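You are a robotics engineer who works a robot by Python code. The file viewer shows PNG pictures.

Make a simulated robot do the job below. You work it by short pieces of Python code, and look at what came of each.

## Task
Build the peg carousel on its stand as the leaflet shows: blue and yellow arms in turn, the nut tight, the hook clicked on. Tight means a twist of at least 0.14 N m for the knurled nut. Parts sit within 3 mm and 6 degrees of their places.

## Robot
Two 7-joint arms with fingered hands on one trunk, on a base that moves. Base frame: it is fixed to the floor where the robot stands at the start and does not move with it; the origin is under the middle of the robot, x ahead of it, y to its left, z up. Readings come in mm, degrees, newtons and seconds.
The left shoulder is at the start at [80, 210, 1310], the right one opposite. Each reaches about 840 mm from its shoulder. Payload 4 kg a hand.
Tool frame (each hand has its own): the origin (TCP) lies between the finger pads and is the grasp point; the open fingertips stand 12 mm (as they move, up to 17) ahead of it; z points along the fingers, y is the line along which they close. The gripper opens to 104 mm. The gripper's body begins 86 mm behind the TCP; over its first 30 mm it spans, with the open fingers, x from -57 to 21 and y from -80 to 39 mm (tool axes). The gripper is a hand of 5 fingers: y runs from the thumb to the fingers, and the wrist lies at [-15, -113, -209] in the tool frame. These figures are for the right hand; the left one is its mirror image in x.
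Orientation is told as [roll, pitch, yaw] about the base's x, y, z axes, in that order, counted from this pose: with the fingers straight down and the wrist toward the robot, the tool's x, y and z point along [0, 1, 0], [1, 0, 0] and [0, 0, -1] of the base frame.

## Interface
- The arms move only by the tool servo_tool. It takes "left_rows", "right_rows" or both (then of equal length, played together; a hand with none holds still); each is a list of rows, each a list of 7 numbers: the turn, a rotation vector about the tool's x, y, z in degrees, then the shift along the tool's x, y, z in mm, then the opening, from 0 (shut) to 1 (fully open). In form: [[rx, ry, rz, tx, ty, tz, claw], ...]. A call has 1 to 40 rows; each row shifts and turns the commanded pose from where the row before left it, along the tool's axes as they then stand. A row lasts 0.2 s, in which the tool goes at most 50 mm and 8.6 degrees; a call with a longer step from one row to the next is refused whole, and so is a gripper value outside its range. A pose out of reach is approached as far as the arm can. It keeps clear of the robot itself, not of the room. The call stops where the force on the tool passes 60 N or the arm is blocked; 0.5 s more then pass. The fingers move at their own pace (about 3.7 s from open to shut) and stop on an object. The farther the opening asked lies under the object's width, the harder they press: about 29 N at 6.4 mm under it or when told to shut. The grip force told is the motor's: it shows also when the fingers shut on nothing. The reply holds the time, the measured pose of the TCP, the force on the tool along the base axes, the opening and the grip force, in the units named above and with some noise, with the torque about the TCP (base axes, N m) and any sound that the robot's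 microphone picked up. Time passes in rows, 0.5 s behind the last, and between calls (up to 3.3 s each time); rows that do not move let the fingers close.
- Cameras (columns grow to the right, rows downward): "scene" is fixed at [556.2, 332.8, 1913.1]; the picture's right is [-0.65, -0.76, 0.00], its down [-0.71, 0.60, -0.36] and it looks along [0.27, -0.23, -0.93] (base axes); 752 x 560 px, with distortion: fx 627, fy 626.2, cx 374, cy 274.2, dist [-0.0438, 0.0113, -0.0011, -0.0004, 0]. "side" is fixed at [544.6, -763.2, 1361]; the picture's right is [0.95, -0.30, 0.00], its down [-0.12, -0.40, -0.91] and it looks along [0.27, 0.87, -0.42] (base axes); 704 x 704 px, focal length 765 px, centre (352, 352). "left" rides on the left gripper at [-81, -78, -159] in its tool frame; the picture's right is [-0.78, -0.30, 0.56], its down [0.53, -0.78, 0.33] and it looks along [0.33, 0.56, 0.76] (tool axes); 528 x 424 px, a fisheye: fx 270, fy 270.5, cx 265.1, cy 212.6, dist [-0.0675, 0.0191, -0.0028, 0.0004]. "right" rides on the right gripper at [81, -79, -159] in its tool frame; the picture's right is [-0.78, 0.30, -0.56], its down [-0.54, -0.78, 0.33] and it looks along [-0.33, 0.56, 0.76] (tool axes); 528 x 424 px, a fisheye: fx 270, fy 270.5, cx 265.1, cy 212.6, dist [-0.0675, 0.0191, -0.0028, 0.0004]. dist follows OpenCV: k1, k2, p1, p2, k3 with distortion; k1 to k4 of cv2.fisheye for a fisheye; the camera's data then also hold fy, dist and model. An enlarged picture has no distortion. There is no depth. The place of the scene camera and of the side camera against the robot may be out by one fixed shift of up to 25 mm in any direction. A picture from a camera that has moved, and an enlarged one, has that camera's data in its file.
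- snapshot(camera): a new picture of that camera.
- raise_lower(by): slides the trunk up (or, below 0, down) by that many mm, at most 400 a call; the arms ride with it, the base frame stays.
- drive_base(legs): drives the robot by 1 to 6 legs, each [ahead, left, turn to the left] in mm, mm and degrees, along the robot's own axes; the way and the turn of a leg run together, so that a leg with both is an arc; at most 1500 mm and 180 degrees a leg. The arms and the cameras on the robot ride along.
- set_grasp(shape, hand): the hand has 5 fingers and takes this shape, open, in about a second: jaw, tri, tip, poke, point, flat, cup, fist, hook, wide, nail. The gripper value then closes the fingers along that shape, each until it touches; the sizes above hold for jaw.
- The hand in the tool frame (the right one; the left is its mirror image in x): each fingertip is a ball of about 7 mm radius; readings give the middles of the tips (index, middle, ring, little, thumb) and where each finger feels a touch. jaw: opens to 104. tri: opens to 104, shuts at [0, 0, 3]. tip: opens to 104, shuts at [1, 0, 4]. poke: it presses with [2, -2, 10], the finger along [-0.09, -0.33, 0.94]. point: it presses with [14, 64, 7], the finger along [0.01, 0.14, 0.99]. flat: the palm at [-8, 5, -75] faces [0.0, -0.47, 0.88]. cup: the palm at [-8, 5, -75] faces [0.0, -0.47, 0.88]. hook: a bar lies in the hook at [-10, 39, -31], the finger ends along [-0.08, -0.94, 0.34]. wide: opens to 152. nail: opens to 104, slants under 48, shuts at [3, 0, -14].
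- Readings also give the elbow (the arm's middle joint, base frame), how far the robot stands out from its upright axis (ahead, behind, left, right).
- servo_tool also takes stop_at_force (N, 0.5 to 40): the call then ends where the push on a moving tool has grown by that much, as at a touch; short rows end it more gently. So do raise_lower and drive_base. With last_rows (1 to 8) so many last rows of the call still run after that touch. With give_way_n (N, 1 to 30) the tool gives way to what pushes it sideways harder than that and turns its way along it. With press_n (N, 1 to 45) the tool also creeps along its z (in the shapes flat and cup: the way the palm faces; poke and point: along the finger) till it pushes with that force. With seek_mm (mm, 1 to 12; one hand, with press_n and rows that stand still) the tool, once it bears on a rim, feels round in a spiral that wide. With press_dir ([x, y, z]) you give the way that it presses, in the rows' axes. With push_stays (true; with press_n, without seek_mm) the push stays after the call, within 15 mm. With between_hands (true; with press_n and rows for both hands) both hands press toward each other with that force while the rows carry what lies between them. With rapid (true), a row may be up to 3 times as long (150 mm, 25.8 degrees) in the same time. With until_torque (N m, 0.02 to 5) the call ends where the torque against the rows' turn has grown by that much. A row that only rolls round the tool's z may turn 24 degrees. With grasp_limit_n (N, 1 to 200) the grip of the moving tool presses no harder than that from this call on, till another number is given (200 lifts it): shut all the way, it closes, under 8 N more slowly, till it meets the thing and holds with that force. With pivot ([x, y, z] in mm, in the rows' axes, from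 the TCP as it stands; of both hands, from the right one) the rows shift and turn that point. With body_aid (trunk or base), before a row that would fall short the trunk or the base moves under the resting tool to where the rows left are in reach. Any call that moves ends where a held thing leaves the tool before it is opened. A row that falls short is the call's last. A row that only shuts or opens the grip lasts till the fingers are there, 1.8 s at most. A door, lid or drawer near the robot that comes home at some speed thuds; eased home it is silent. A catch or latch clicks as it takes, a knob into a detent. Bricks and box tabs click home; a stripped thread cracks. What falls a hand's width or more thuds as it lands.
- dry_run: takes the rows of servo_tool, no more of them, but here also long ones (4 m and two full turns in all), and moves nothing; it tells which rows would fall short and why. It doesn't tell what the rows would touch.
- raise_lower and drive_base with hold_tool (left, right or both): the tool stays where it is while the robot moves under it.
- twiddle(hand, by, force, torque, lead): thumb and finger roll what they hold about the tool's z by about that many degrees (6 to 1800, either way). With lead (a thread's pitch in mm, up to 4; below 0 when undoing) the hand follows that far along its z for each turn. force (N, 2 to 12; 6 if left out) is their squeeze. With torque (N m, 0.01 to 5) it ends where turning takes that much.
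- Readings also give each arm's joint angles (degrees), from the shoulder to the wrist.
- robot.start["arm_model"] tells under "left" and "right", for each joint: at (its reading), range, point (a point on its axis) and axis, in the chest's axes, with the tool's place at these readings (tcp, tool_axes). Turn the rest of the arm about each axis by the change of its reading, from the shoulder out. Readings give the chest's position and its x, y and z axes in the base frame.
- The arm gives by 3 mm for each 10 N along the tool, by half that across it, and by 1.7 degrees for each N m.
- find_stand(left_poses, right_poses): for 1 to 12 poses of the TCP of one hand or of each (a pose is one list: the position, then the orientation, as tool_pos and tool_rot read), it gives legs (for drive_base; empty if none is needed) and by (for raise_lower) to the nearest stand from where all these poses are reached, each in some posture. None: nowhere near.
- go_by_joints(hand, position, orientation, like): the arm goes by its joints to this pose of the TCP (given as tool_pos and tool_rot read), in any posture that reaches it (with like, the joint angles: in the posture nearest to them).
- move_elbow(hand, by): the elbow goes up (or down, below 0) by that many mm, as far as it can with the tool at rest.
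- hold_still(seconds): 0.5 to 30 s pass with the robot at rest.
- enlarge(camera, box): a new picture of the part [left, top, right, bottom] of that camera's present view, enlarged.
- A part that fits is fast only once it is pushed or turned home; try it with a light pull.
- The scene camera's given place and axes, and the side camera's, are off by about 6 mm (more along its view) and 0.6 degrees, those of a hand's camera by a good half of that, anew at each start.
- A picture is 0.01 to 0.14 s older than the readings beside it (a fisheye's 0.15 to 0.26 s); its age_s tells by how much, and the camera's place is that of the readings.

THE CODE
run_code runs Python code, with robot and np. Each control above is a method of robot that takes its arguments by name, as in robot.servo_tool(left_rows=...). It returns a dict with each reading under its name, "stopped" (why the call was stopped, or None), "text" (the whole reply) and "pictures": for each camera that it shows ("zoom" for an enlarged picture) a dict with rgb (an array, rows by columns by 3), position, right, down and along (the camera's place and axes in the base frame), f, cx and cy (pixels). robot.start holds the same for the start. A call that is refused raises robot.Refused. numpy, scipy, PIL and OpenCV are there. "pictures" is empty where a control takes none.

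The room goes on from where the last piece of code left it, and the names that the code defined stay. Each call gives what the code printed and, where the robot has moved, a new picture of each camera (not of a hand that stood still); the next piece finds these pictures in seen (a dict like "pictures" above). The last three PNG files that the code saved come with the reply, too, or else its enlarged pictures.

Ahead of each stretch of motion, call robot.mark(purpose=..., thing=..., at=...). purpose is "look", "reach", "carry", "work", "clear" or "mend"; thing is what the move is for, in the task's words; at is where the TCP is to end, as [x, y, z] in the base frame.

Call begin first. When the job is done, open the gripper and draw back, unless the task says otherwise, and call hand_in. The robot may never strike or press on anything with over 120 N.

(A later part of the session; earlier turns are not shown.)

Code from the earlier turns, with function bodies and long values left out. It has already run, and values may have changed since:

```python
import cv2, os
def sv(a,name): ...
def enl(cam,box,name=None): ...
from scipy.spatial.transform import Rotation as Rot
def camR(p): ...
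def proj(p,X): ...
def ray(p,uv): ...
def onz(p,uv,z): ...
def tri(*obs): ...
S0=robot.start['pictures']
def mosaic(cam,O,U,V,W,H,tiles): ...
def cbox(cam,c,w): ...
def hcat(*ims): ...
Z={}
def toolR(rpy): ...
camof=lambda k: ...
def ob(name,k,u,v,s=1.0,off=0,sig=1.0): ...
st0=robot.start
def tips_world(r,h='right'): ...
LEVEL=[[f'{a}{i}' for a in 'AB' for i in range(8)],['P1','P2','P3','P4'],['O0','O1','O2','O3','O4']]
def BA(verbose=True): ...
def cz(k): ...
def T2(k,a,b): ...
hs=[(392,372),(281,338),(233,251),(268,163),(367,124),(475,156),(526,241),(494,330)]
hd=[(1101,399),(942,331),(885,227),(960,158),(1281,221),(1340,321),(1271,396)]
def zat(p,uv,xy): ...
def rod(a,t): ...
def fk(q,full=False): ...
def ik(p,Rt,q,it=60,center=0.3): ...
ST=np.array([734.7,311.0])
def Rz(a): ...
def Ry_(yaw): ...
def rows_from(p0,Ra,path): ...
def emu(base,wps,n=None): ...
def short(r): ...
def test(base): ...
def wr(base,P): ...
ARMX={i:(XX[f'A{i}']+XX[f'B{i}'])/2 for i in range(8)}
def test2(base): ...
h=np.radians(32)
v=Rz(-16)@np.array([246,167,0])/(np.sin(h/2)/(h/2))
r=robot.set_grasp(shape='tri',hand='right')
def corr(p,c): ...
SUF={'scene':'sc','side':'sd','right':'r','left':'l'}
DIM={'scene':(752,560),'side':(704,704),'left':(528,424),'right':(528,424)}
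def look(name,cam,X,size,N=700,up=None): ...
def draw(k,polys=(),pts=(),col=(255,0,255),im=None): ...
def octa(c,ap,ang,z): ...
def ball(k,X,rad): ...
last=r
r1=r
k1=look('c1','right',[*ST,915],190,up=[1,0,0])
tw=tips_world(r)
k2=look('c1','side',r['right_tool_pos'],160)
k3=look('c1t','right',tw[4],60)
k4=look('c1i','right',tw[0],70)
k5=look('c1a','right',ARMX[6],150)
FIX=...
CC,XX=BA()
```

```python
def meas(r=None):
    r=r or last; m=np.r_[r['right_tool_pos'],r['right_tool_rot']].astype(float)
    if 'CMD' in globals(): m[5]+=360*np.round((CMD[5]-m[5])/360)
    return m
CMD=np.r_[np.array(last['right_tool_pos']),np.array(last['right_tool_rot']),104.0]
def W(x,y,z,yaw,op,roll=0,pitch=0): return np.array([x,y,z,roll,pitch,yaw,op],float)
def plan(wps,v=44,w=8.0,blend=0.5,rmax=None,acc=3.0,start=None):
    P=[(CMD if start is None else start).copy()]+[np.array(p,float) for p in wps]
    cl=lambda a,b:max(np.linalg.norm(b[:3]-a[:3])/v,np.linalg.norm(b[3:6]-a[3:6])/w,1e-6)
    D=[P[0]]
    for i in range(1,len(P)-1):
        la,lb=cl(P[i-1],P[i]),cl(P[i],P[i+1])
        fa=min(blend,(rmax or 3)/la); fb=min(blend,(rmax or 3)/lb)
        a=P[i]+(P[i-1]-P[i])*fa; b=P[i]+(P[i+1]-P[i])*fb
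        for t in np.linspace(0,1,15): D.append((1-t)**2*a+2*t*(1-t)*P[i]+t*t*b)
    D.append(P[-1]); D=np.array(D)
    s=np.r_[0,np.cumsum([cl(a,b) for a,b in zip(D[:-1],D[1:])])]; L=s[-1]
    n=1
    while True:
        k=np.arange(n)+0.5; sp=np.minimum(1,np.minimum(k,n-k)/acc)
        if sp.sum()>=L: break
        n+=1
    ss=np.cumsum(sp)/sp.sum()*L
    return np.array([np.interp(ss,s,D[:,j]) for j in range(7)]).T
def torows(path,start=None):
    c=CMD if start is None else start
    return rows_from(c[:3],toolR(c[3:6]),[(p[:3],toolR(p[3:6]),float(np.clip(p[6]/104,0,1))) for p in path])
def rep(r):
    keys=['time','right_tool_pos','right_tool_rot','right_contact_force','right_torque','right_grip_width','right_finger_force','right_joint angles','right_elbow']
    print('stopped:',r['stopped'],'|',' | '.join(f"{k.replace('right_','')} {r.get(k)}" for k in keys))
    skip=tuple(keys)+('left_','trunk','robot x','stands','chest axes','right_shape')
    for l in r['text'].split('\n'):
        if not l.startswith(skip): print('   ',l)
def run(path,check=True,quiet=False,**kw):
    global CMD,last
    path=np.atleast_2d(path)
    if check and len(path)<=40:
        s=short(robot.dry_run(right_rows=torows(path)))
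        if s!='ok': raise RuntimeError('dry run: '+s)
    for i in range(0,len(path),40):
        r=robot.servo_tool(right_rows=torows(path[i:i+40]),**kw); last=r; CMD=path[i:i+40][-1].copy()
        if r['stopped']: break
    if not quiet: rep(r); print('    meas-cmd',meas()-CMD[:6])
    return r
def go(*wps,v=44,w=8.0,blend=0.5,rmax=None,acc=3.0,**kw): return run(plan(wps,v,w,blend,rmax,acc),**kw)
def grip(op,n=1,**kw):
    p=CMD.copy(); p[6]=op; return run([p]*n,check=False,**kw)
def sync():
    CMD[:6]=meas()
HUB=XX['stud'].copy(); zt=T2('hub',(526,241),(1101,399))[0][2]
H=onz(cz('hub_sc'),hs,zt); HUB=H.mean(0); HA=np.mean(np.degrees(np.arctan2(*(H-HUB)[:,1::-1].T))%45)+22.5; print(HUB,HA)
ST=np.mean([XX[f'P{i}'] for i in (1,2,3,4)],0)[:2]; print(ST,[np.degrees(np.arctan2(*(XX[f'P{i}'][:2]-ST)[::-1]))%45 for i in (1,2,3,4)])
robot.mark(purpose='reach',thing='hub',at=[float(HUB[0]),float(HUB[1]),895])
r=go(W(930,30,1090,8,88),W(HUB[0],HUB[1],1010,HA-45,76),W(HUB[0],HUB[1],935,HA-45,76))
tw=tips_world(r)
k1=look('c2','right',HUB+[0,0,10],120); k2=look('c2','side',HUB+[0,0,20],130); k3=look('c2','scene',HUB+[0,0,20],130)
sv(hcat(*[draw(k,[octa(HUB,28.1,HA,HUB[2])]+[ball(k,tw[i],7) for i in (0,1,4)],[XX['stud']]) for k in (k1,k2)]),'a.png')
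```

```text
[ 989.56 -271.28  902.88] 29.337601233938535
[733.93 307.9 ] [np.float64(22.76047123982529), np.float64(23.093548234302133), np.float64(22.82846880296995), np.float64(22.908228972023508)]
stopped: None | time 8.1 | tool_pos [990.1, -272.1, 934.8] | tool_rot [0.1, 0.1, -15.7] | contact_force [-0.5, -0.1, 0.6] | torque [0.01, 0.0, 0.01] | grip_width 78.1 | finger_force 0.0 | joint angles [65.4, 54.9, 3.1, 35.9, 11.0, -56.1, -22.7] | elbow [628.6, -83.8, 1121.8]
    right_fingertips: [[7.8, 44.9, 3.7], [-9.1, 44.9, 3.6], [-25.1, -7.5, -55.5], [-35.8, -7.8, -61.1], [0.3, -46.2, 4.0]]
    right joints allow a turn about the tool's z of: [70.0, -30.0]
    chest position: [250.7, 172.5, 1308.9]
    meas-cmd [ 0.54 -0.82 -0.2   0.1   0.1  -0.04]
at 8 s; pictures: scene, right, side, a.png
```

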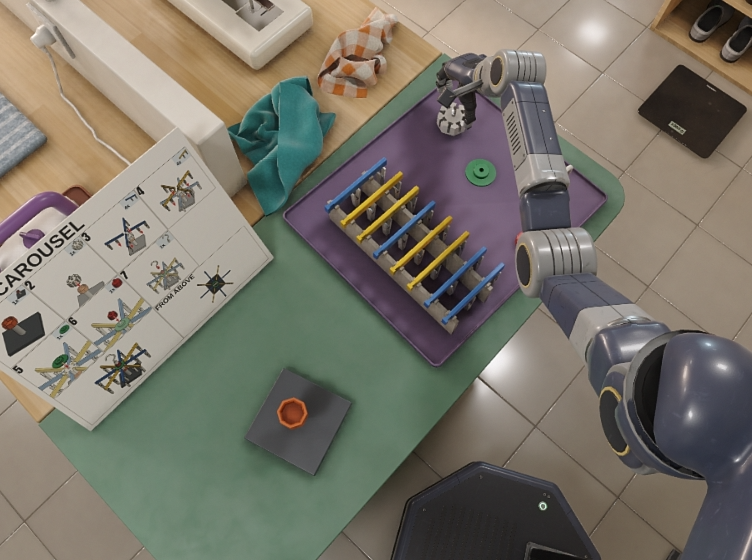

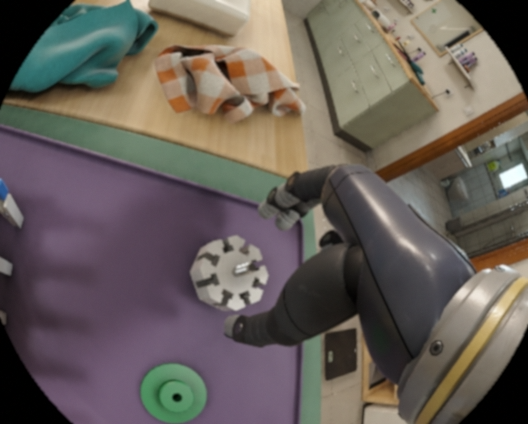

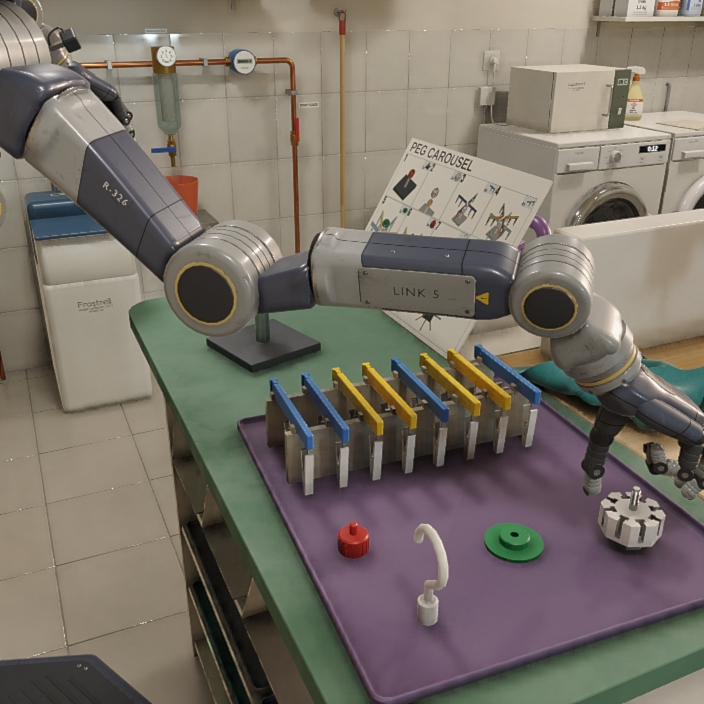

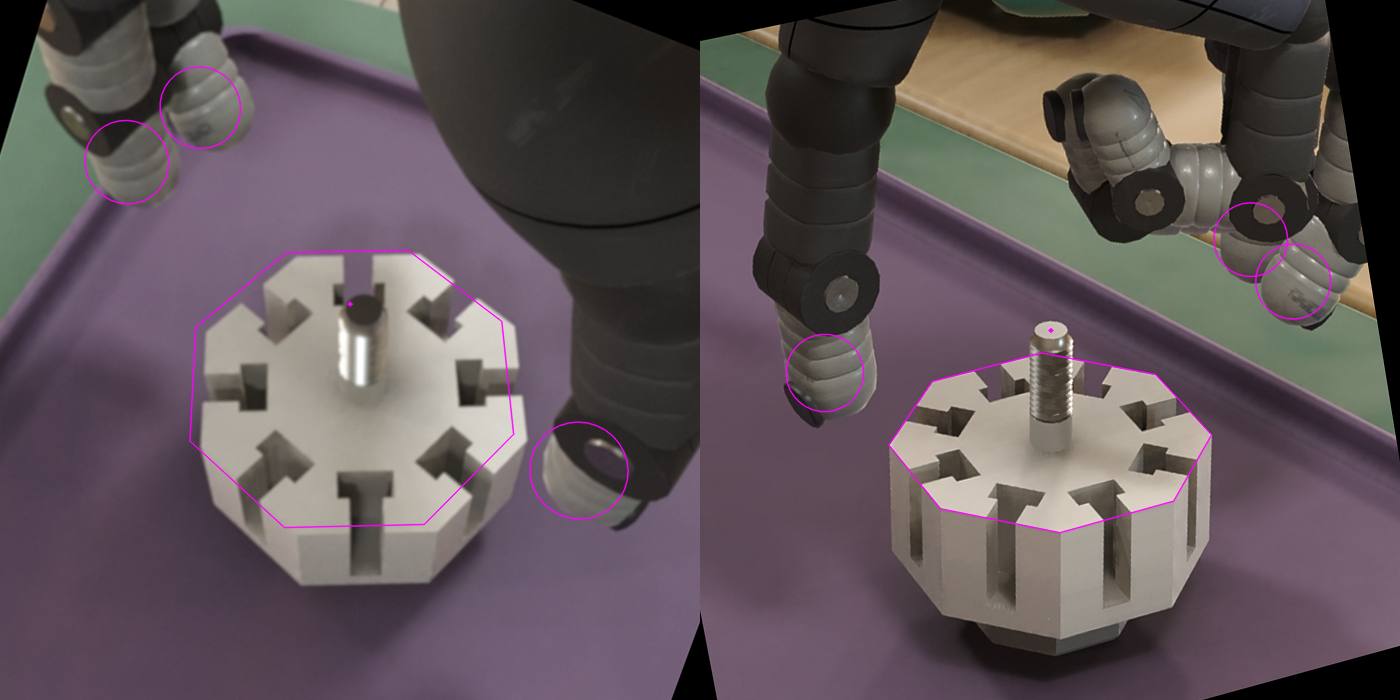

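```python
r2=r
for rr_,k in [(st0,'hub_r'),(r1,'c1_r'),(r2,'c2_r')]:
    Rt=toolR(rr_['right_tool_rot']); print((Z[k]['position']-rr_['right_tool_pos'])@Rt, np.round(camR(Z[k])@Rt*1000).ravel())
# hub corners
Oc=octa(HUB,28.1,HA,HUB[2])
def addnear(prefix,Xs,k,uvs,sig=1.5,off=0):
    q=proj(cz(k),Xs)
    for uv in uvs:
        uv=np.array(uv,float)-[off,0]; i=np.argmin(np.linalg.norm(q-uv,axis=1)); ob(f'{prefix}{i}',k,*uv,sig=sig)
addnear('H',Oc,'hub_sc',hs); addnear('H',Oc,'hub_sd',hd,off=752)
addnear('H',Oc,'c2_r',[(298,533),(437,530),(527,439),(515,324),(423,254),(296,255),(206,330),(202,446)],sig=2)
ob('stud','c2_r',363,309,sig=2)
LEVEL.append([f'H{i}' for i in range(8)])
FIX+=[('c2_r',np.array([135,165.]),tw[0],.8),('c2_r',np.array([210,107.]),tw[1],.8),('c2_r',np.array([592,478.]),tw[4],.8),('c2_sd',np.array([133,380.]),tw[4],.8),('c2_sd',np.array([596,287.]),tw[1],.8)]
CC,XX=BA()
```

```text
[  79.84  -79.16 -160.2 ] [-776.  296. -557. -534. -778.  331. -335.  554.  762.]
[  82.85  -78.47 -159.46] [-776.  296. -557. -534. -777.  332. -335.  555.  761.]
[  80.32  -79.91 -158.72] [-777.  296. -556. -535. -777.  333. -333.  556.  762.]
cost 90.31615787230928 shift [ -6.71 -15.22  -2.16]
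scene [15.54 -4.53  8.09 -0.15 -0.61 -0.09]
side [ -3.37   8.33 -17.07   0.11  -0.14  -0.04]
right [ 1.2  -2.65  7.96  0.41 -0.08  0.3 ]
left [-0.21  0.38 -5.73  0.05 -0.15 -0.29]
stud [ 987.81 -270.7   928.22] [('hub_sc', [0.5, 0.7]), ('hub_sd', [0.6, -0.2]), ('hub_r', [0.0, -0.7]), ('hub_l', [0.2, 0.6]), ('c2_r', [0.6, 0.4])]
cap [ 875.49 -242.08  877.42] [('cap_sc', [-0.5, -0.2]), ('cap_sd', [-0.0, -0.2]), ('hub_r', [-0.4, 0.6]), ('hub_l', [1.1, -0.2])]
nut [ 720.52 -199.97  896.21] [('nut_sc', [-0.2, -0.6]), ('nut_sd', [-0.5, 0.2]), ('hub_l', [-0.5, -0.4])]
P1 [817.34 274.12 875.5 ] [('st_sc', [-0.6, 0.4]), ('st_sd', [-1.0, 0.5]), ('st_l', [0.0, 0.5]), ('st_r', [-0.1, -2.1]), ('c1_r', [2.1, -1.4])]
P2 [700.1  224.92 875.52] [('st_sc', [0.0, -1.6]), ('st_sd', [0.5, 1.0]), ('st_l', [-0.3, -0.9]), ('st_r', [-2.4, 0.3]), ('c1_r', [-0.8, 1.4])]
P3 [650.08 342.79 875.52] [('st_sc', [-0.5, 0.8]), ('st_sd', [0.7, -0.5]), ('st_l', [-0.5, 0.7]), ('st_r', [0.3, 1.0]), ('c1_r', [1.0, 0.1])]
P4 [767.85 392.05 875.52] [('st_sc', [0.1, 2.4]), ('st_sd', [0.3, 0.1]), ('c1_r', [1.1, -1.2])]
A0 [689.38  34.59 946.15] [('T1_sc', [1.2, 1.8]), ('T1_sd', [2.9, -0.6])]
B0 [698.12  34.87 946.13] [('T1_sc', [-0.5, -1.0]), ('T1_sd', [-1.2, -0.1])]
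A1 [729.33  36.67 946.2 ] [('T1_sc', [0.7, 1.6]), ('T1_sd', [2.0, -0.1])]
B1 [738.04  36.99 946.12] [('T1_sc', [-0.4, -1.2]), ('T1_sd', [-1.3, -0.2])]
A2 [768.96  38.95 946.22] [('T1_sc', [0.4, 1.1]), ('T1_sd', [1.2, 0.1])]
B2 [777.62  39.25 946.15] [('T1_sc', [-0.8, -2.0]), ('T1_sd', [-2.5, 0.3])]
A3 [808.81  41.18 946.24] [('T1_sc', [0.4, 1.4]), ('T1_sd', [1.5, 0.2])]
B3 [817.76  41.55 946.16] [('T1_sc', [-0.4, -1.0]), ('T1_sd', [-1.1, 0.2])]
A4 [848.33  43.34 946.18] [('T2_sc', [0.1, 0.3]), ('T2_sd', [0.4, -0.1])]
B4 [857.62  43.54 946.12] [('T2_sc', [-0.6, -2.3]), ('T2_sd', [-2.4, 0.1])]
A5 [888.4   45.64 946.24] [('T2_sc', [0.2, 0.8]), ('T2_sd', [1.1, 0.1]), ('c1a_r', [0.6, 1.9])]
B5 [897.44  45.93 946.18] [('T2_sc', [-0.5, -1.1]), ('T2_sd', [-0.9, 0.4]), ('c1a_r', [0.6, 1.0])]
A6 [928.33  48.2  946.21] [('T2_sc', [0.3, 1.2]), ('T2_sd', [1.2, -0.1]), ('c1a_r', [0.2, 0.3])]
B6 [937.57  48.42 946.1 ] [('T2_sc', [-0.1, -0.9]), ('T2_sd', [-0.8, -0.3]), ('c1a_r', [0.1, -0.7])]
A7 [968.05  50.36 946.24] [('T2_sc', [0.1, 2.4]), ('T2_sd', [1.9, 0.1]), ('c1a_r', [1.2, -1.0])]
B7 [977.43  50.61 946.12] [('T2_sc', [-0.3, -0.4]), ('T2_sd', [-0.6, -0.1]), ('c1a_r', [0.9, -2.1])]
O0 [717.5  292.9  957.95] [('st_sc', [-1.7, -2.1]), ('st_sd', [-1.6, 1.1]), ('c1_r', [-0.2, 0.8])]
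O1 [734.46 286.42 957.96] [('st_sc', [0.5, 0.8]), ('st_sd', [0.5, 0.5]), ('c1_r', [-0.8, -1.1])]
O2 [750.3  293.34 957.92] [('st_sc', [0.8, 0.6]), ('st_sd', [1.0, -0.1]), ('c1_r', [-1.3, 0.6])]
O3 [710.74 308.88 957.89] [('st_sc', [-1.5, -2.2]), ('st_sd', [-2.3, 0.2]), ('c1_r', [0.6, 0.2])]
O4 [757.09 309.53 957.79] [('st_sc', [1.8, 1.2]), ('st_sd', [0.8, -2.8]), ('c1_r', [0.2, -1.9])]
H2 [ 963.99 -251.91  903.81] [('hub_sc', [0.0, -0.4]), ('hub_sd', [-0.2, 0.1]), ('c2_r', [-0.2, 0.1])]
H1 [ 984.34 -240.48  903.77] [('hub_sc', [2.2, 0.0]), ('hub_sd', [0.1, -0.6]), ('c2_r', [-2.0, 0.4])]
H0 [1006.53 -246.96  903.81] [('hub_sc', [-0.1, 0.1]), ('c2_r', [0.1, -0.2])]
H7 [1018.37 -267.61  903.78] [('hub_sc', [-0.8, -2.6]), ('hub_sd', [-1.8, 0.5]), ('c2_r', [-0.0, -1.2])]
H6 [1011.59 -289.63  903.79] [('hub_sc', [-0.1, -0.0]), ('hub_sd', [0.6, -0.5]), ('c2_r', [1.2, 1.0])]
H5 [ 991.21 -301.19  903.89] [('hub_sc', [-0.2, 0.2]), ('hub_sd', [-0.8, 1.4]), ('c2_r', [-2.4, -1.1])]
H4 [ 969.04 -294.73  903.88] [('hub_sc', [0.2, 0.6]), ('hub_sd', [0.2, 0.7]), ('c2_r', [-1.2, 0.7])]
H3 [ 957.68 -274.81  903.74] [('hub_sc', [0.3, 0.4]), ('hub_sd', [-0.1, -1.0]), ('c2_r', [0.1, -1.9])]
fix f_sd [2.85 5.02]
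fix f_sc [-7.87 -1.77]
fix c1t_r [ 6.64 -7.26]
fix c1i_r [18.35  9.27]
fix c1i_r [0.34 2.45]
fix c1_sd [-0.1   1.72]
fix c1_sd [3.13 1.11]
fix c1_sd [-0.92 -2.75]
fix c2_r [-3.05 -1.17]
fix c2_r [-5.05  2.36]
fix c2_r [-8.03 -6.5 ]
fix c2_sd [ 1.53 -5.13]
fix c2_sd [ 6.45 -4.11]
at 8 s; pictures: none, as the robot has not moved
```

```python
CAMT=np.array([81,-79,-159.]); CAMRT=np.mean([camR(Z[k])@toolR(rr_['right_tool_rot']) for rr_,k in [(st0,'hub_r'),(r1,'c1_r'),(r2,'c2_r')]],0)
def tie(p,r):
    Rt=toolR(r['right_tool_rot']); p['rawpos']=p.get('rawpos',p['position']); p['position']=np.array(r['right_tool_pos'])+Rt@CAMT
    p['right'],p['down'],p['along']=CAMRT@Rt.T; p['tool']=(np.array(r['right_tool_pos']),Rt); return p
for rr_,ks in [(st0,['hub_r','st_r','rk_r']),(r1,['c1_r','c1t_r','c1i_r','c1a_r']),(r2,['c2_r'])]:
    for k in ks: tie(Z[k],rr_)
_enl=enl
def enl(cam,box,name=None):
    p=dict(robot.enlarge(camera=cam,box=box)['pictures']['zoom'])
    if cam=='right': tie(p,last)
    return p
CC,XX=BA()
```

```text
cost 86.39901579414813 shift [ -7.57 -17.25  -2.57]
scene [19.81 -4.29 11.06 -0.21 -0.38 -0.1 ]
side [ -2.35   8.11 -15.26   0.11  -0.13  -0.01]
right [-0.12 -2.24  8.38  0.32 -0.32  0.26]
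left [ 0.32 -0.75 -3.69  0.01 -0.14 -0.25]
stud [ 988.53 -269.87  928.51] [('hub_sc', [-0.2, 0.5]), ('hub_sd', [0.4, -0.3]), ('hub_r', [0.5, 0.5]), ('hub_l', [0.0, 0.5]), ('c2_r', [0.9, 0.3])]
cap [ 876.49 -241.27  877.64] [('cap_sc', [-0.8, 0.3]), ('cap_sd', [0.1, -0.2]), ('hub_r', [0.7, 1.1]), ('hub_l', [0.9, -0.0])]
nut [ 721.72 -199.35  896.4 ] [('nut_sc', [-0.1, -0.1]), ('nut_sd', [-0.2, 0.1]), ('hub_l', [-0.3, -0.4])]
P1 [817.93 273.11 876.17] [('st_sc', [-0.5, 0.6]), ('st_sd', [-0.7, 0.6]), ('st_l', [0.0, 0.3]), ('st_r', [0.8, -2.2]), ('c1_r', [1.2, -0.7])]
P2 [701.05 224.09 876.18] [('st_sc', [-0.3, -1.2]), ('st_sd', [0.9, 0.8]), ('st_l', [-0.2, -1.0]), ('st_r', [-1.6, -0.1]), ('c1_r', [-0.7, 2.5])]
P3 [651.21 341.38 876.17] [('st_sc', [-0.8, 0.5]), ('st_sd', [1.7, -0.5]), ('st_l', [-0.4, 0.6]), ('st_r', [0.7, -0.1]), ('c1_r', [1.0, 2.1])]
P4 [768.65 390.48 876.19] [('st_sc', [0.3, 1.8]), ('st_sd', [1.2, 0.4]), ('c1_r', [0.4, -0.1])]
A0 [690.33  34.13 946.66] [('T1_sc', [1.3, 1.8]), ('T1_sd', [3.1, -0.9])]
B0 [699.03  34.43 946.64] [('T1_sc', [-0.3, -1.0]), ('T1_sd', [-1.1, -0.3])]
A1 [730.16  36.22 946.72] [('T1_sc', [0.8, 1.6]), ('T1_sd', [2.1, -0.3])]
B1 [738.85  36.55 946.63] [('T1_sc', [-0.3, -1.3]), ('T1_sd', [-1.3, -0.3])]
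A2 [769.69  38.52 946.74] [('T1_sc', [0.4, 1.1]), ('T1_sd', [1.2, 0.0])]
B2 [778.32  38.82 946.67] [('T1_sc', [-0.7, -2.1]), ('T1_sd', [-2.5, 0.2])]
A3 [809.43  40.76 946.77] [('T1_sc', [0.4, 1.4]), ('T1_sd', [1.4, 0.2])]
B3 [818.36  41.13 946.69] [('T1_sc', [-0.4, -1.0]), ('T1_sd', [-1.1, 0.2])]
A4 [848.86  42.94 946.71] [('T2_sc', [0.1, 0.3]), ('T2_sd', [0.3, -0.1])]
B4 [858.13  43.14 946.66] [('T2_sc', [-0.6, -2.3]), ('T2_sd', [-2.4, 0.1])]
A5 [888.81  45.23 946.78] [('T2_sc', [0.4, 0.9]), ('T2_sd', [1.0, 0.2]), ('c1a_r', [-0.9, 1.3])]
B5 [897.83  45.52 946.72] [('T2_sc', [-0.3, -1.0]), ('T2_sd', [-1.0, 0.5]), ('c1a_r', [-1.0, 0.5])]
A6 [928.66  47.8  946.76] [('T2_sc', [0.5, 1.3]), ('T2_sd', [1.2, 0.1]), ('c1a_r', [-1.7, 0.3])]
B6 [937.89  48.02 946.65] [('T2_sc', [0.1, -0.8]), ('T2_sd', [-0.8, -0.2]), ('c1a_r', [-1.8, -0.6])]
A7 [968.3   49.97 946.8 ] [('T2_sc', [0.4, 2.5]), ('T2_sd', [1.9, 0.3]), ('c1a_r', [-1.0, -0.5])]
B7 [977.67  50.21 946.68] [('T2_sc', [0.0, -0.3]), ('T2_sd', [-0.5, 0.1]), ('c1a_r', [-1.4, -1.5])]
O0 [718.21 291.64 958.49] [('st_sc', [-2.2, -2.1]), ('st_sd', [-1.5, 1.1]), ('c1_r', [0.3, 1.6])]
O1 [735.09 285.14 958.5 ] [('st_sc', [0.2, 0.7]), ('st_sd', [0.5, 0.6]), ('c1_r', [-0.2, -0.4])]
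O2 [750.88 292.04 958.46] [('st_sc', [0.5, 0.5]), ('st_sd', [1.0, -0.0]), ('c1_r', [-0.9, 1.2])]
O3 [711.49 307.54 958.43] [('st_sc', [-2.1, -2.4]), ('st_sd', [-2.1, 0.2]), ('c1_r', [1.0, 1.1])]
O4 [757.65 308.19 958.33] [('st_sc', [1.5, 1.1]), ('st_sd', [0.8, -2.7]), ('c1_r', [0.3, -1.4])]
H2 [ 964.79 -251.16  904.13] [('hub_sc', [-0.3, -0.5]), ('hub_sd', [-0.0, 0.1]), ('c2_r', [0.6, 0.5])]
H1 [ 985.08 -239.77  904.1 ] [('hub_sc', [1.9, -0.0]), ('hub_sd', [0.3, -0.5]), ('c2_r', [-1.5, 1.0])]
H0 [1007.24 -246.31  904.13] [('hub_sc', [-0.1, -0.1]), ('c2_r', [0.2, 0.1])]
H7 [1019.04 -266.86  904.13] [('hub_sc', [-0.8, -2.8]), ('hub_sd', [-1.7, 0.7]), ('c2_r', [-0.1, -0.6])]
H6 [1012.29 -288.82  904.13] [('hub_sc', [0.0, -0.3]), ('hub_sd', [0.5, -0.4]), ('c2_r', [1.1, 1.6])]
H5 [ 991.96 -300.34  904.21] [('hub_sc', [-0.1, -0.2]), ('hub_sd', [-0.9, 1.4]), ('c2_r', [-2.4, -0.6])]
H4 [ 969.84 -293.88  904.2 ] [('hub_sc', [0.2, 0.3]), ('hub_sd', [0.2, 0.6]), ('c2_r', [-1.0, 1.0])]
H3 [ 958.51 -273.99  904.05] [('hub_sc', [0.1, 0.2]), ('hub_sd', [-0.1, -1.1]), ('c2_r', [0.7, -1.7])]
fix f_sd [-3.73  5.44]
fix f_sc [-2.51  1.29]
fix c1t_r [-2.26 -0.19]
fix c1i_r [1.32 4.71]
fix c1i_r [-15.7   -2.04]
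fix c1_sd [-3.64  1.2 ]
fix c1_sd [0.52 0.71]
fix c1_sd [-3.49 -3.11]
fix c2_r [ 2.53 -1.78]
fix c2_r [0.38 1.81]
fix c2_r [ 0.28 -8.31]
fix c2_sd [ 0.82 -0.59]
fix c2_sd [6.99 0.34]
at 8 s; pictures: none, as the robot has not moved
```

```python
def Wm(x,y,z,yaw,op,roll=0,pitch=0):
    w=W(x,y,z,yaw,op,roll,pitch); w[:6]-=meas()-CMD[:6]; return w
HUB=np.mean([XX[f'H{i}'] for i in range(8)],0); print(HUB)
g=HUB+Ry_(HA-45)@[0.2,0.6,0]
r=go(Wm(g[0],g[1],HUB[2]-7,HA-45,70),v=15,acc=2)
r=grip(44,n=2,grasp_limit_n=18)
tw=tips_world(r)
k1=look('c3','right',HUB,110); k2=look('c3','side',HUB,110)
sv(hcat(*[draw(k,[octa(HUB,28.1,HA,HUB[2])]+[ball(k,tw[i],7) for i in (0,1,4)],[XX['stud']]) for k in (k1,k2)]),'a.png')
```

```text
[ 988.59 -270.14  904.13]
stopped: None | time 10.3 | tool_pos [987.8, -269.5, 898.0] | tool_rot [0.0, 0.1, -15.7] | contact_force [0.4, -1.3, 0.4] | torque [0.03, 0.0, 0.02] | grip_width 71.3 | finger_force 0.0 | joint angles [65.4, 53.9, 3.5, 30.9, 11.7, -50.1, -24.5] | elbow [625.0, -84.4, 1117.9]
    right_fingertips: [[8.2, 42.2, 3.4], [-9.4, 42.3, 3.5], [-25.1, -7.5, -55.5], [-35.8, -7.8, -61.1], [-0.2, -42.8, 2.4]]
    right joints allow a turn about the tool's z of: [60.0, -20.0]
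    chest position: [250.7, 172.6, 1308.9]
    meas-cmd [-0.89 -0.21  0.67  0.1   0.2  -0.08]
stopped: None | time 11.8 | tool_pos [988.0, -269.5, 897.7] | tool_rot [0.0, 0.1, -15.7] | contact_force [1.2, -0.5, -0.9] | torque [0.0, 0.0, 0.04] | grip_width 47.6 | finger_force 17.4 | joint angles [65.4, 53.9, 3.5, 30.8, 11.8, -50.0, -24.5] | elbow [625.0, -84.4, 1117.9]
    right_mean force: [0.05, -0.01, -0.14]
    right_fingertips: [[8.6, 31.2, 5.0], [-9.0, 30.9, 4.6], [-25.3, -6.1, -61.6], [-36.7, -7.6, -68.2], [0.3, -33.8, 3.1]]
    right_touch: [[9.2, 26.5, 4.2], [-9.1, 26.8, 3.4], -, -, [-0.3, -28.9, 2.9]]
    right joints allow a turn about the tool's z of: [60.0, -20.0]
    chest position: [250.8, 172.5, 1308.9]
    meas-cmd [-0.69 -0.21  0.37  0.1   0.2  -0.08]
at 12 s; pictures: scene, right, side, a.png
```

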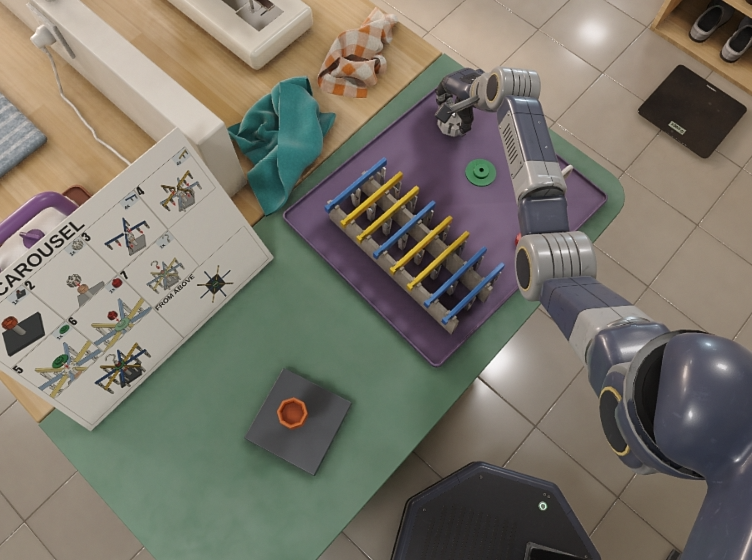

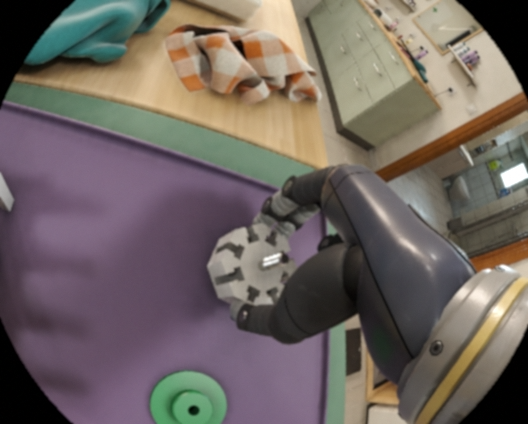

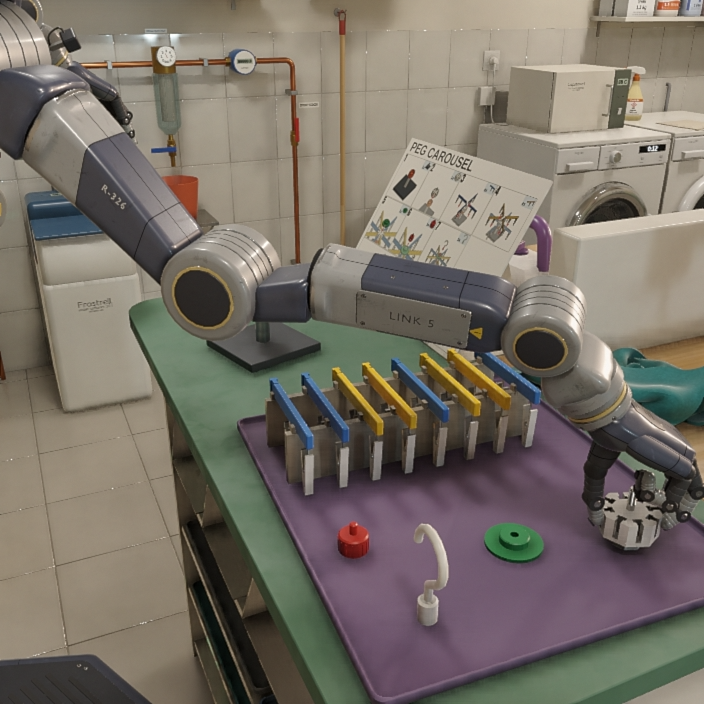

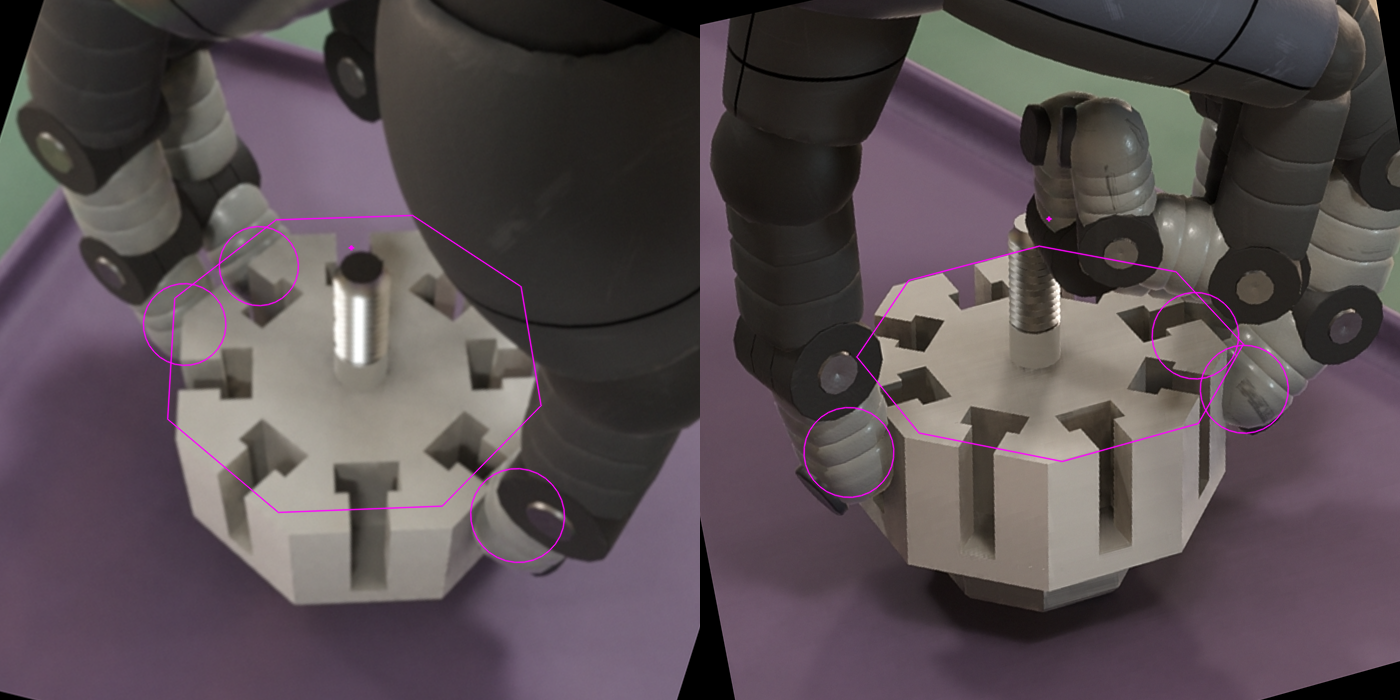

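```python
ST=np.mean([XX[f'P{i}'] for i in (1,2,3,4)],0)[:2]; STA=np.mean([np.degrees(np.arctan2(*(XX[f'P{i}'][:2]-ST)[::-1]))%45 for i in (1,2,3,4)]); SZ=958.45; print(ST,STA)
g=np.r_[ST,0]-Ry_(STA)@[0,-1.3,0]
robot.mark(purpose='carry',thing='hub',at=[float(g[0]),float(g[1]),976])
c=CMD.copy()
r=go(W(c[0],c[1],1030,c[5],44),W(g[0],g[1],1040,STA,44),W(g[0],g[1],998,STA,44),rmax=2.5)
tw=tips_world(r); Hh=np.r_[ST,998+6.5]
ks=[look('c4','right',Hh-[0,0,15],110),look('c4','side',Hh-[0,0,25],110),look('c4','scene',Hh,110),look('c4b','right',[*ST,876],200)]
ims=[draw(k,[octa(Hh,28.1,STA,Hh[2]),octa(ST,21.3,STA,SZ)],[XX[f'P{i}'] for i in (1,2,3,4)]) for k in ks]
sv(hcat(*ims[:2]),'a.png');sv(hcat(*ims[2:]),'b.png')
```

```text
[734.71 307.26] 22.80933721514443
stopped: None | time 17.3 | tool_pos [736.1, 306.7, 998.9] | tool_rot [0.1, -0.1, 22.8] | contact_force [-1.0, 0.3, 0.0] | torque [-0.02, 0.02, -0.02] | grip_width 47.6 | finger_force 15.4 | joint angles [13.2, 17.7, -29.8, 110.5, -7.8, -92.4, 25.5] | elbow [501.5, 55.3, 1019.2]
    right_fingertips: [[8.6, 31.2, 5.0], [-7.7, 31.0, 3.6], [-25.5, -3.6, -66.1], [-36.9, -4.9, -70.9], [1.1, -34.6, 2.2]]
    right_touch: [[9.8, 26.9, 4.5], [-8.0, 27.1, 3.9], -, -, [-0.8, -28.8, 3.3]]
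    right joints allow a turn about the tool's z of: [180.0, -220.0]
    chest position: [250.1, 173.5, 1310.0]
    meas-cmd [ 0.19 -1.07  0.9   0.1  -0.1  -0.01]
at 17 s; pictures: scene, right, side, a.png, b.png
```

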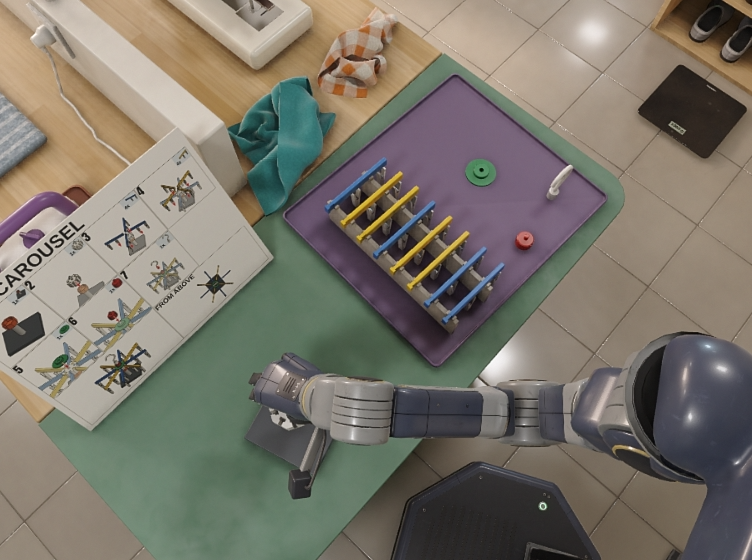

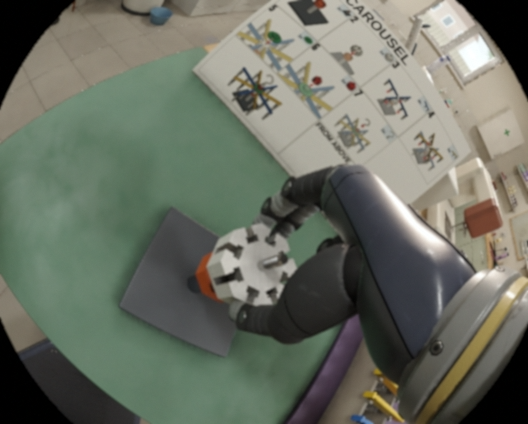

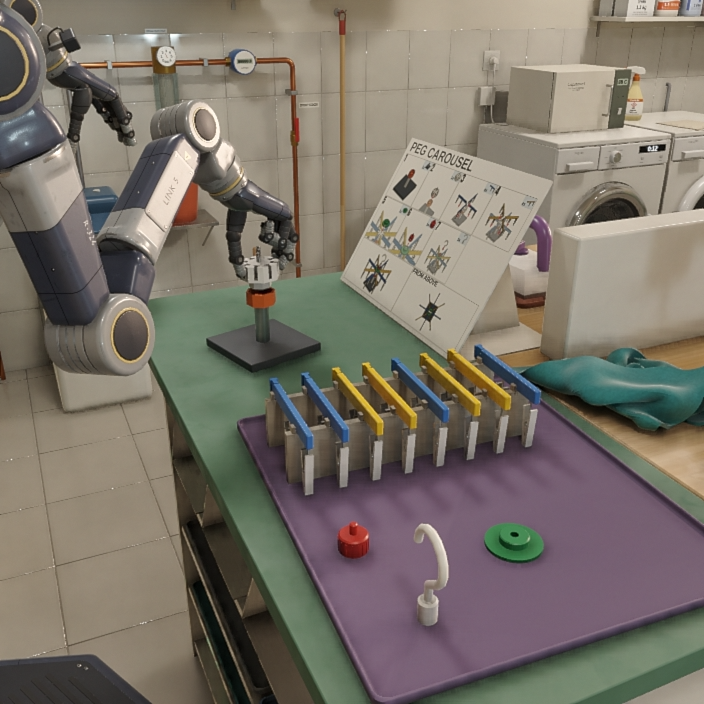

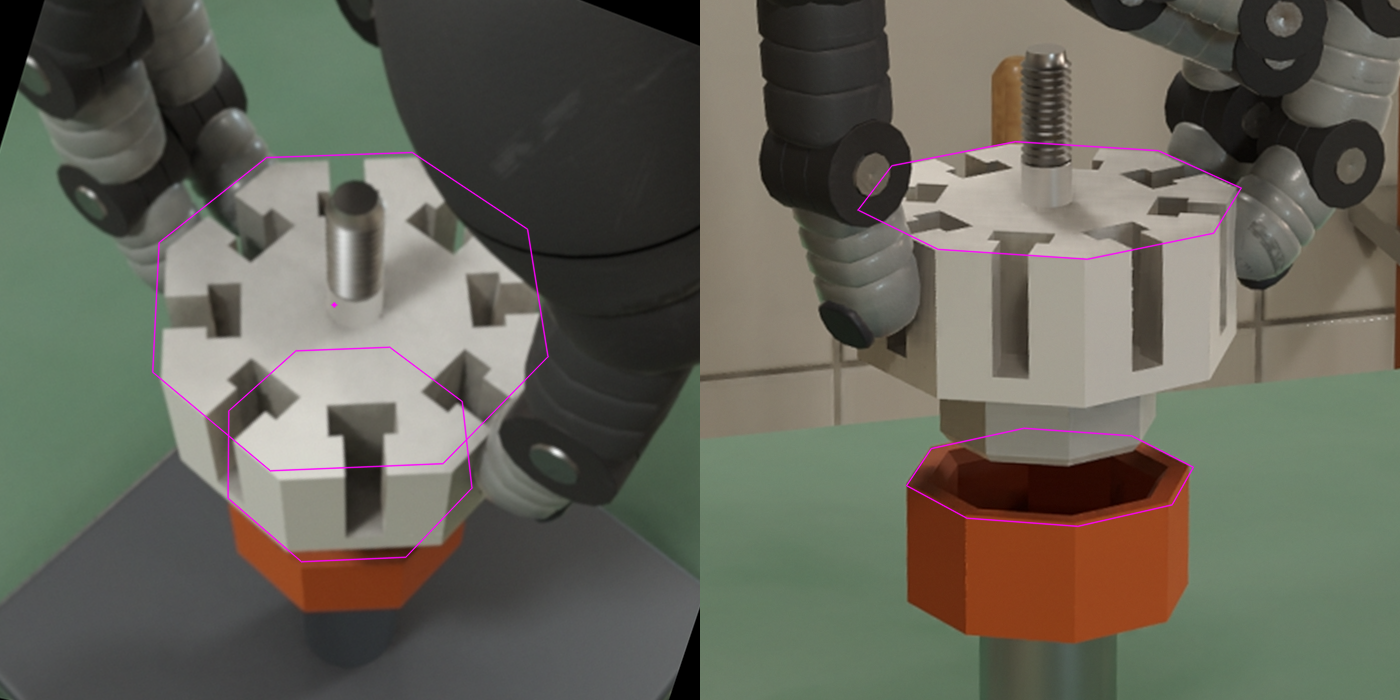

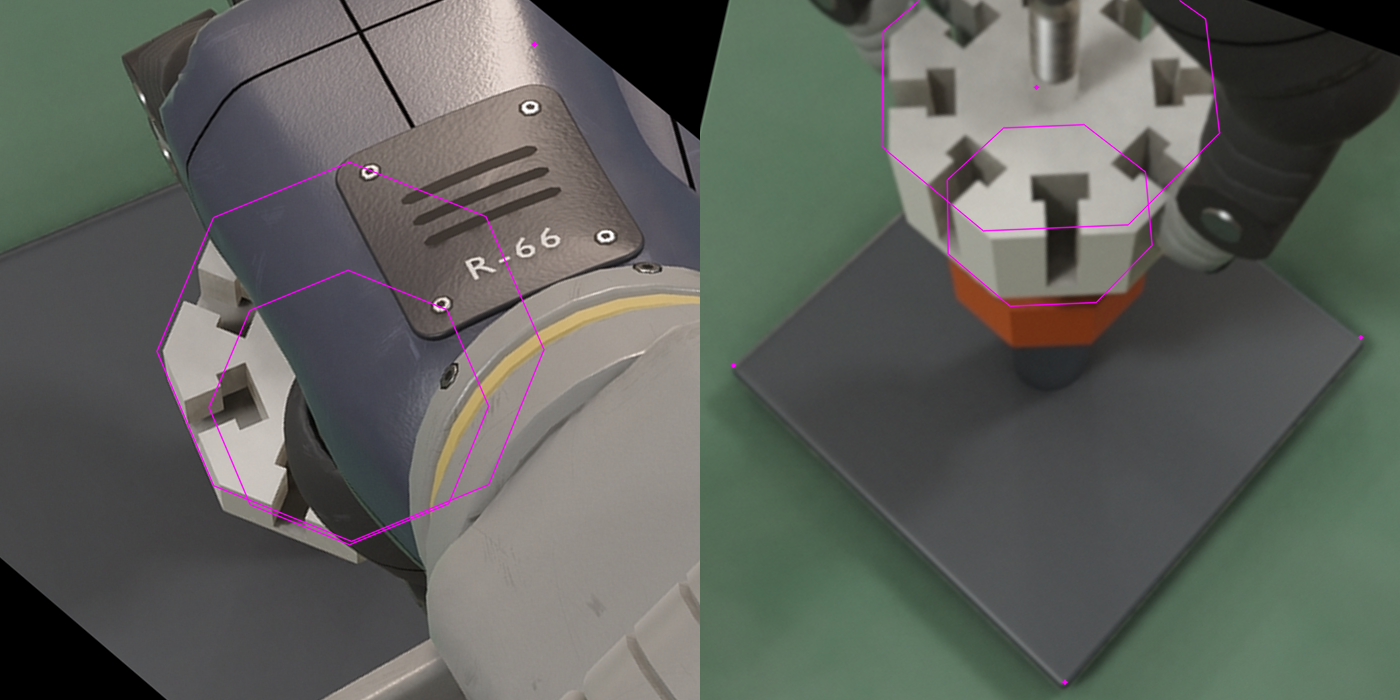

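```python
Oc=octa(Hh,28.1,STA,Hh[2])
addnear('G',Oc,'c4_r',[(279,481),(450,474),(160,383),(167,252),(416,156)],sig=2)
addnear('G',Oc,'c4_sd',[(937,250),(1086,260),(1212,234),(1238,189),(1157,151)],off=700)
addnear('G',Oc,'c4_sc',[(162,352),(218,485)])
ob('st4','c4_r',355,196,sig=2); ob('st4','c4_sd',1046,50,off=700)
for n,uv in dict(P4=(735,369),P3=(1064,682),P2=(1358,339)).items(): ob(n,'c4b_r',*uv,off=700,sig=2)
c=CMD.copy(); c[:2]+=[0.3,0.6]
path=[np.r_[c[:2],z,c[3:]] for z in [995,992,989,986,983,980,978,977,976,975,974,973]]
r=run(path,stop_at_force=6)
Hh=np.r_[ST,SZ+24]
ks=[look('c5','right',Hh-[0,0,15],110),look('c5','side',Hh-[0,0,15],110)]
sv(hcat(*[draw(k,[octa(Hh,28.1,STA,Hh[2])]) for k in ks]),'a.png')
```

```text
stopped: None | time 20.2 | tool_pos [736.3, 307.3, 975.3] | tool_rot [0.2, -0.4, 22.8] | contact_force [2.2, 1.1, 5.9] | torque [0.0, -0.02, -0.01] | grip_width 47.6 | finger_force 15.5 | joint angles [13.6, 14.5, -30.0, 108.6, -9.2, -87.3, 25.6] | elbow [488.0, 48.0, 1012.6]
    right_fingertips: [[9.0, 31.5, 3.7], [-9.4, 30.5, 4.3], [-25.5, -3.6, -66.1], [-36.9, -4.9, -70.9], [1.1, -33.6, 3.1]]
    right_touch: [[8.0, 26.8, 4.2], [-8.5, 26.8, 4.5], -, -, [-0.6, -28.9, 3.5]]
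    right joints allow a turn about the tool's z of: [180.0, -220.0]
    chest position: [249.7, 173.6, 1310.1]
    meas-cmd [ 0.09 -1.07  2.3   0.2  -0.4  -0.01]
at 20 s; pictures: scene, right, side, a.png
```

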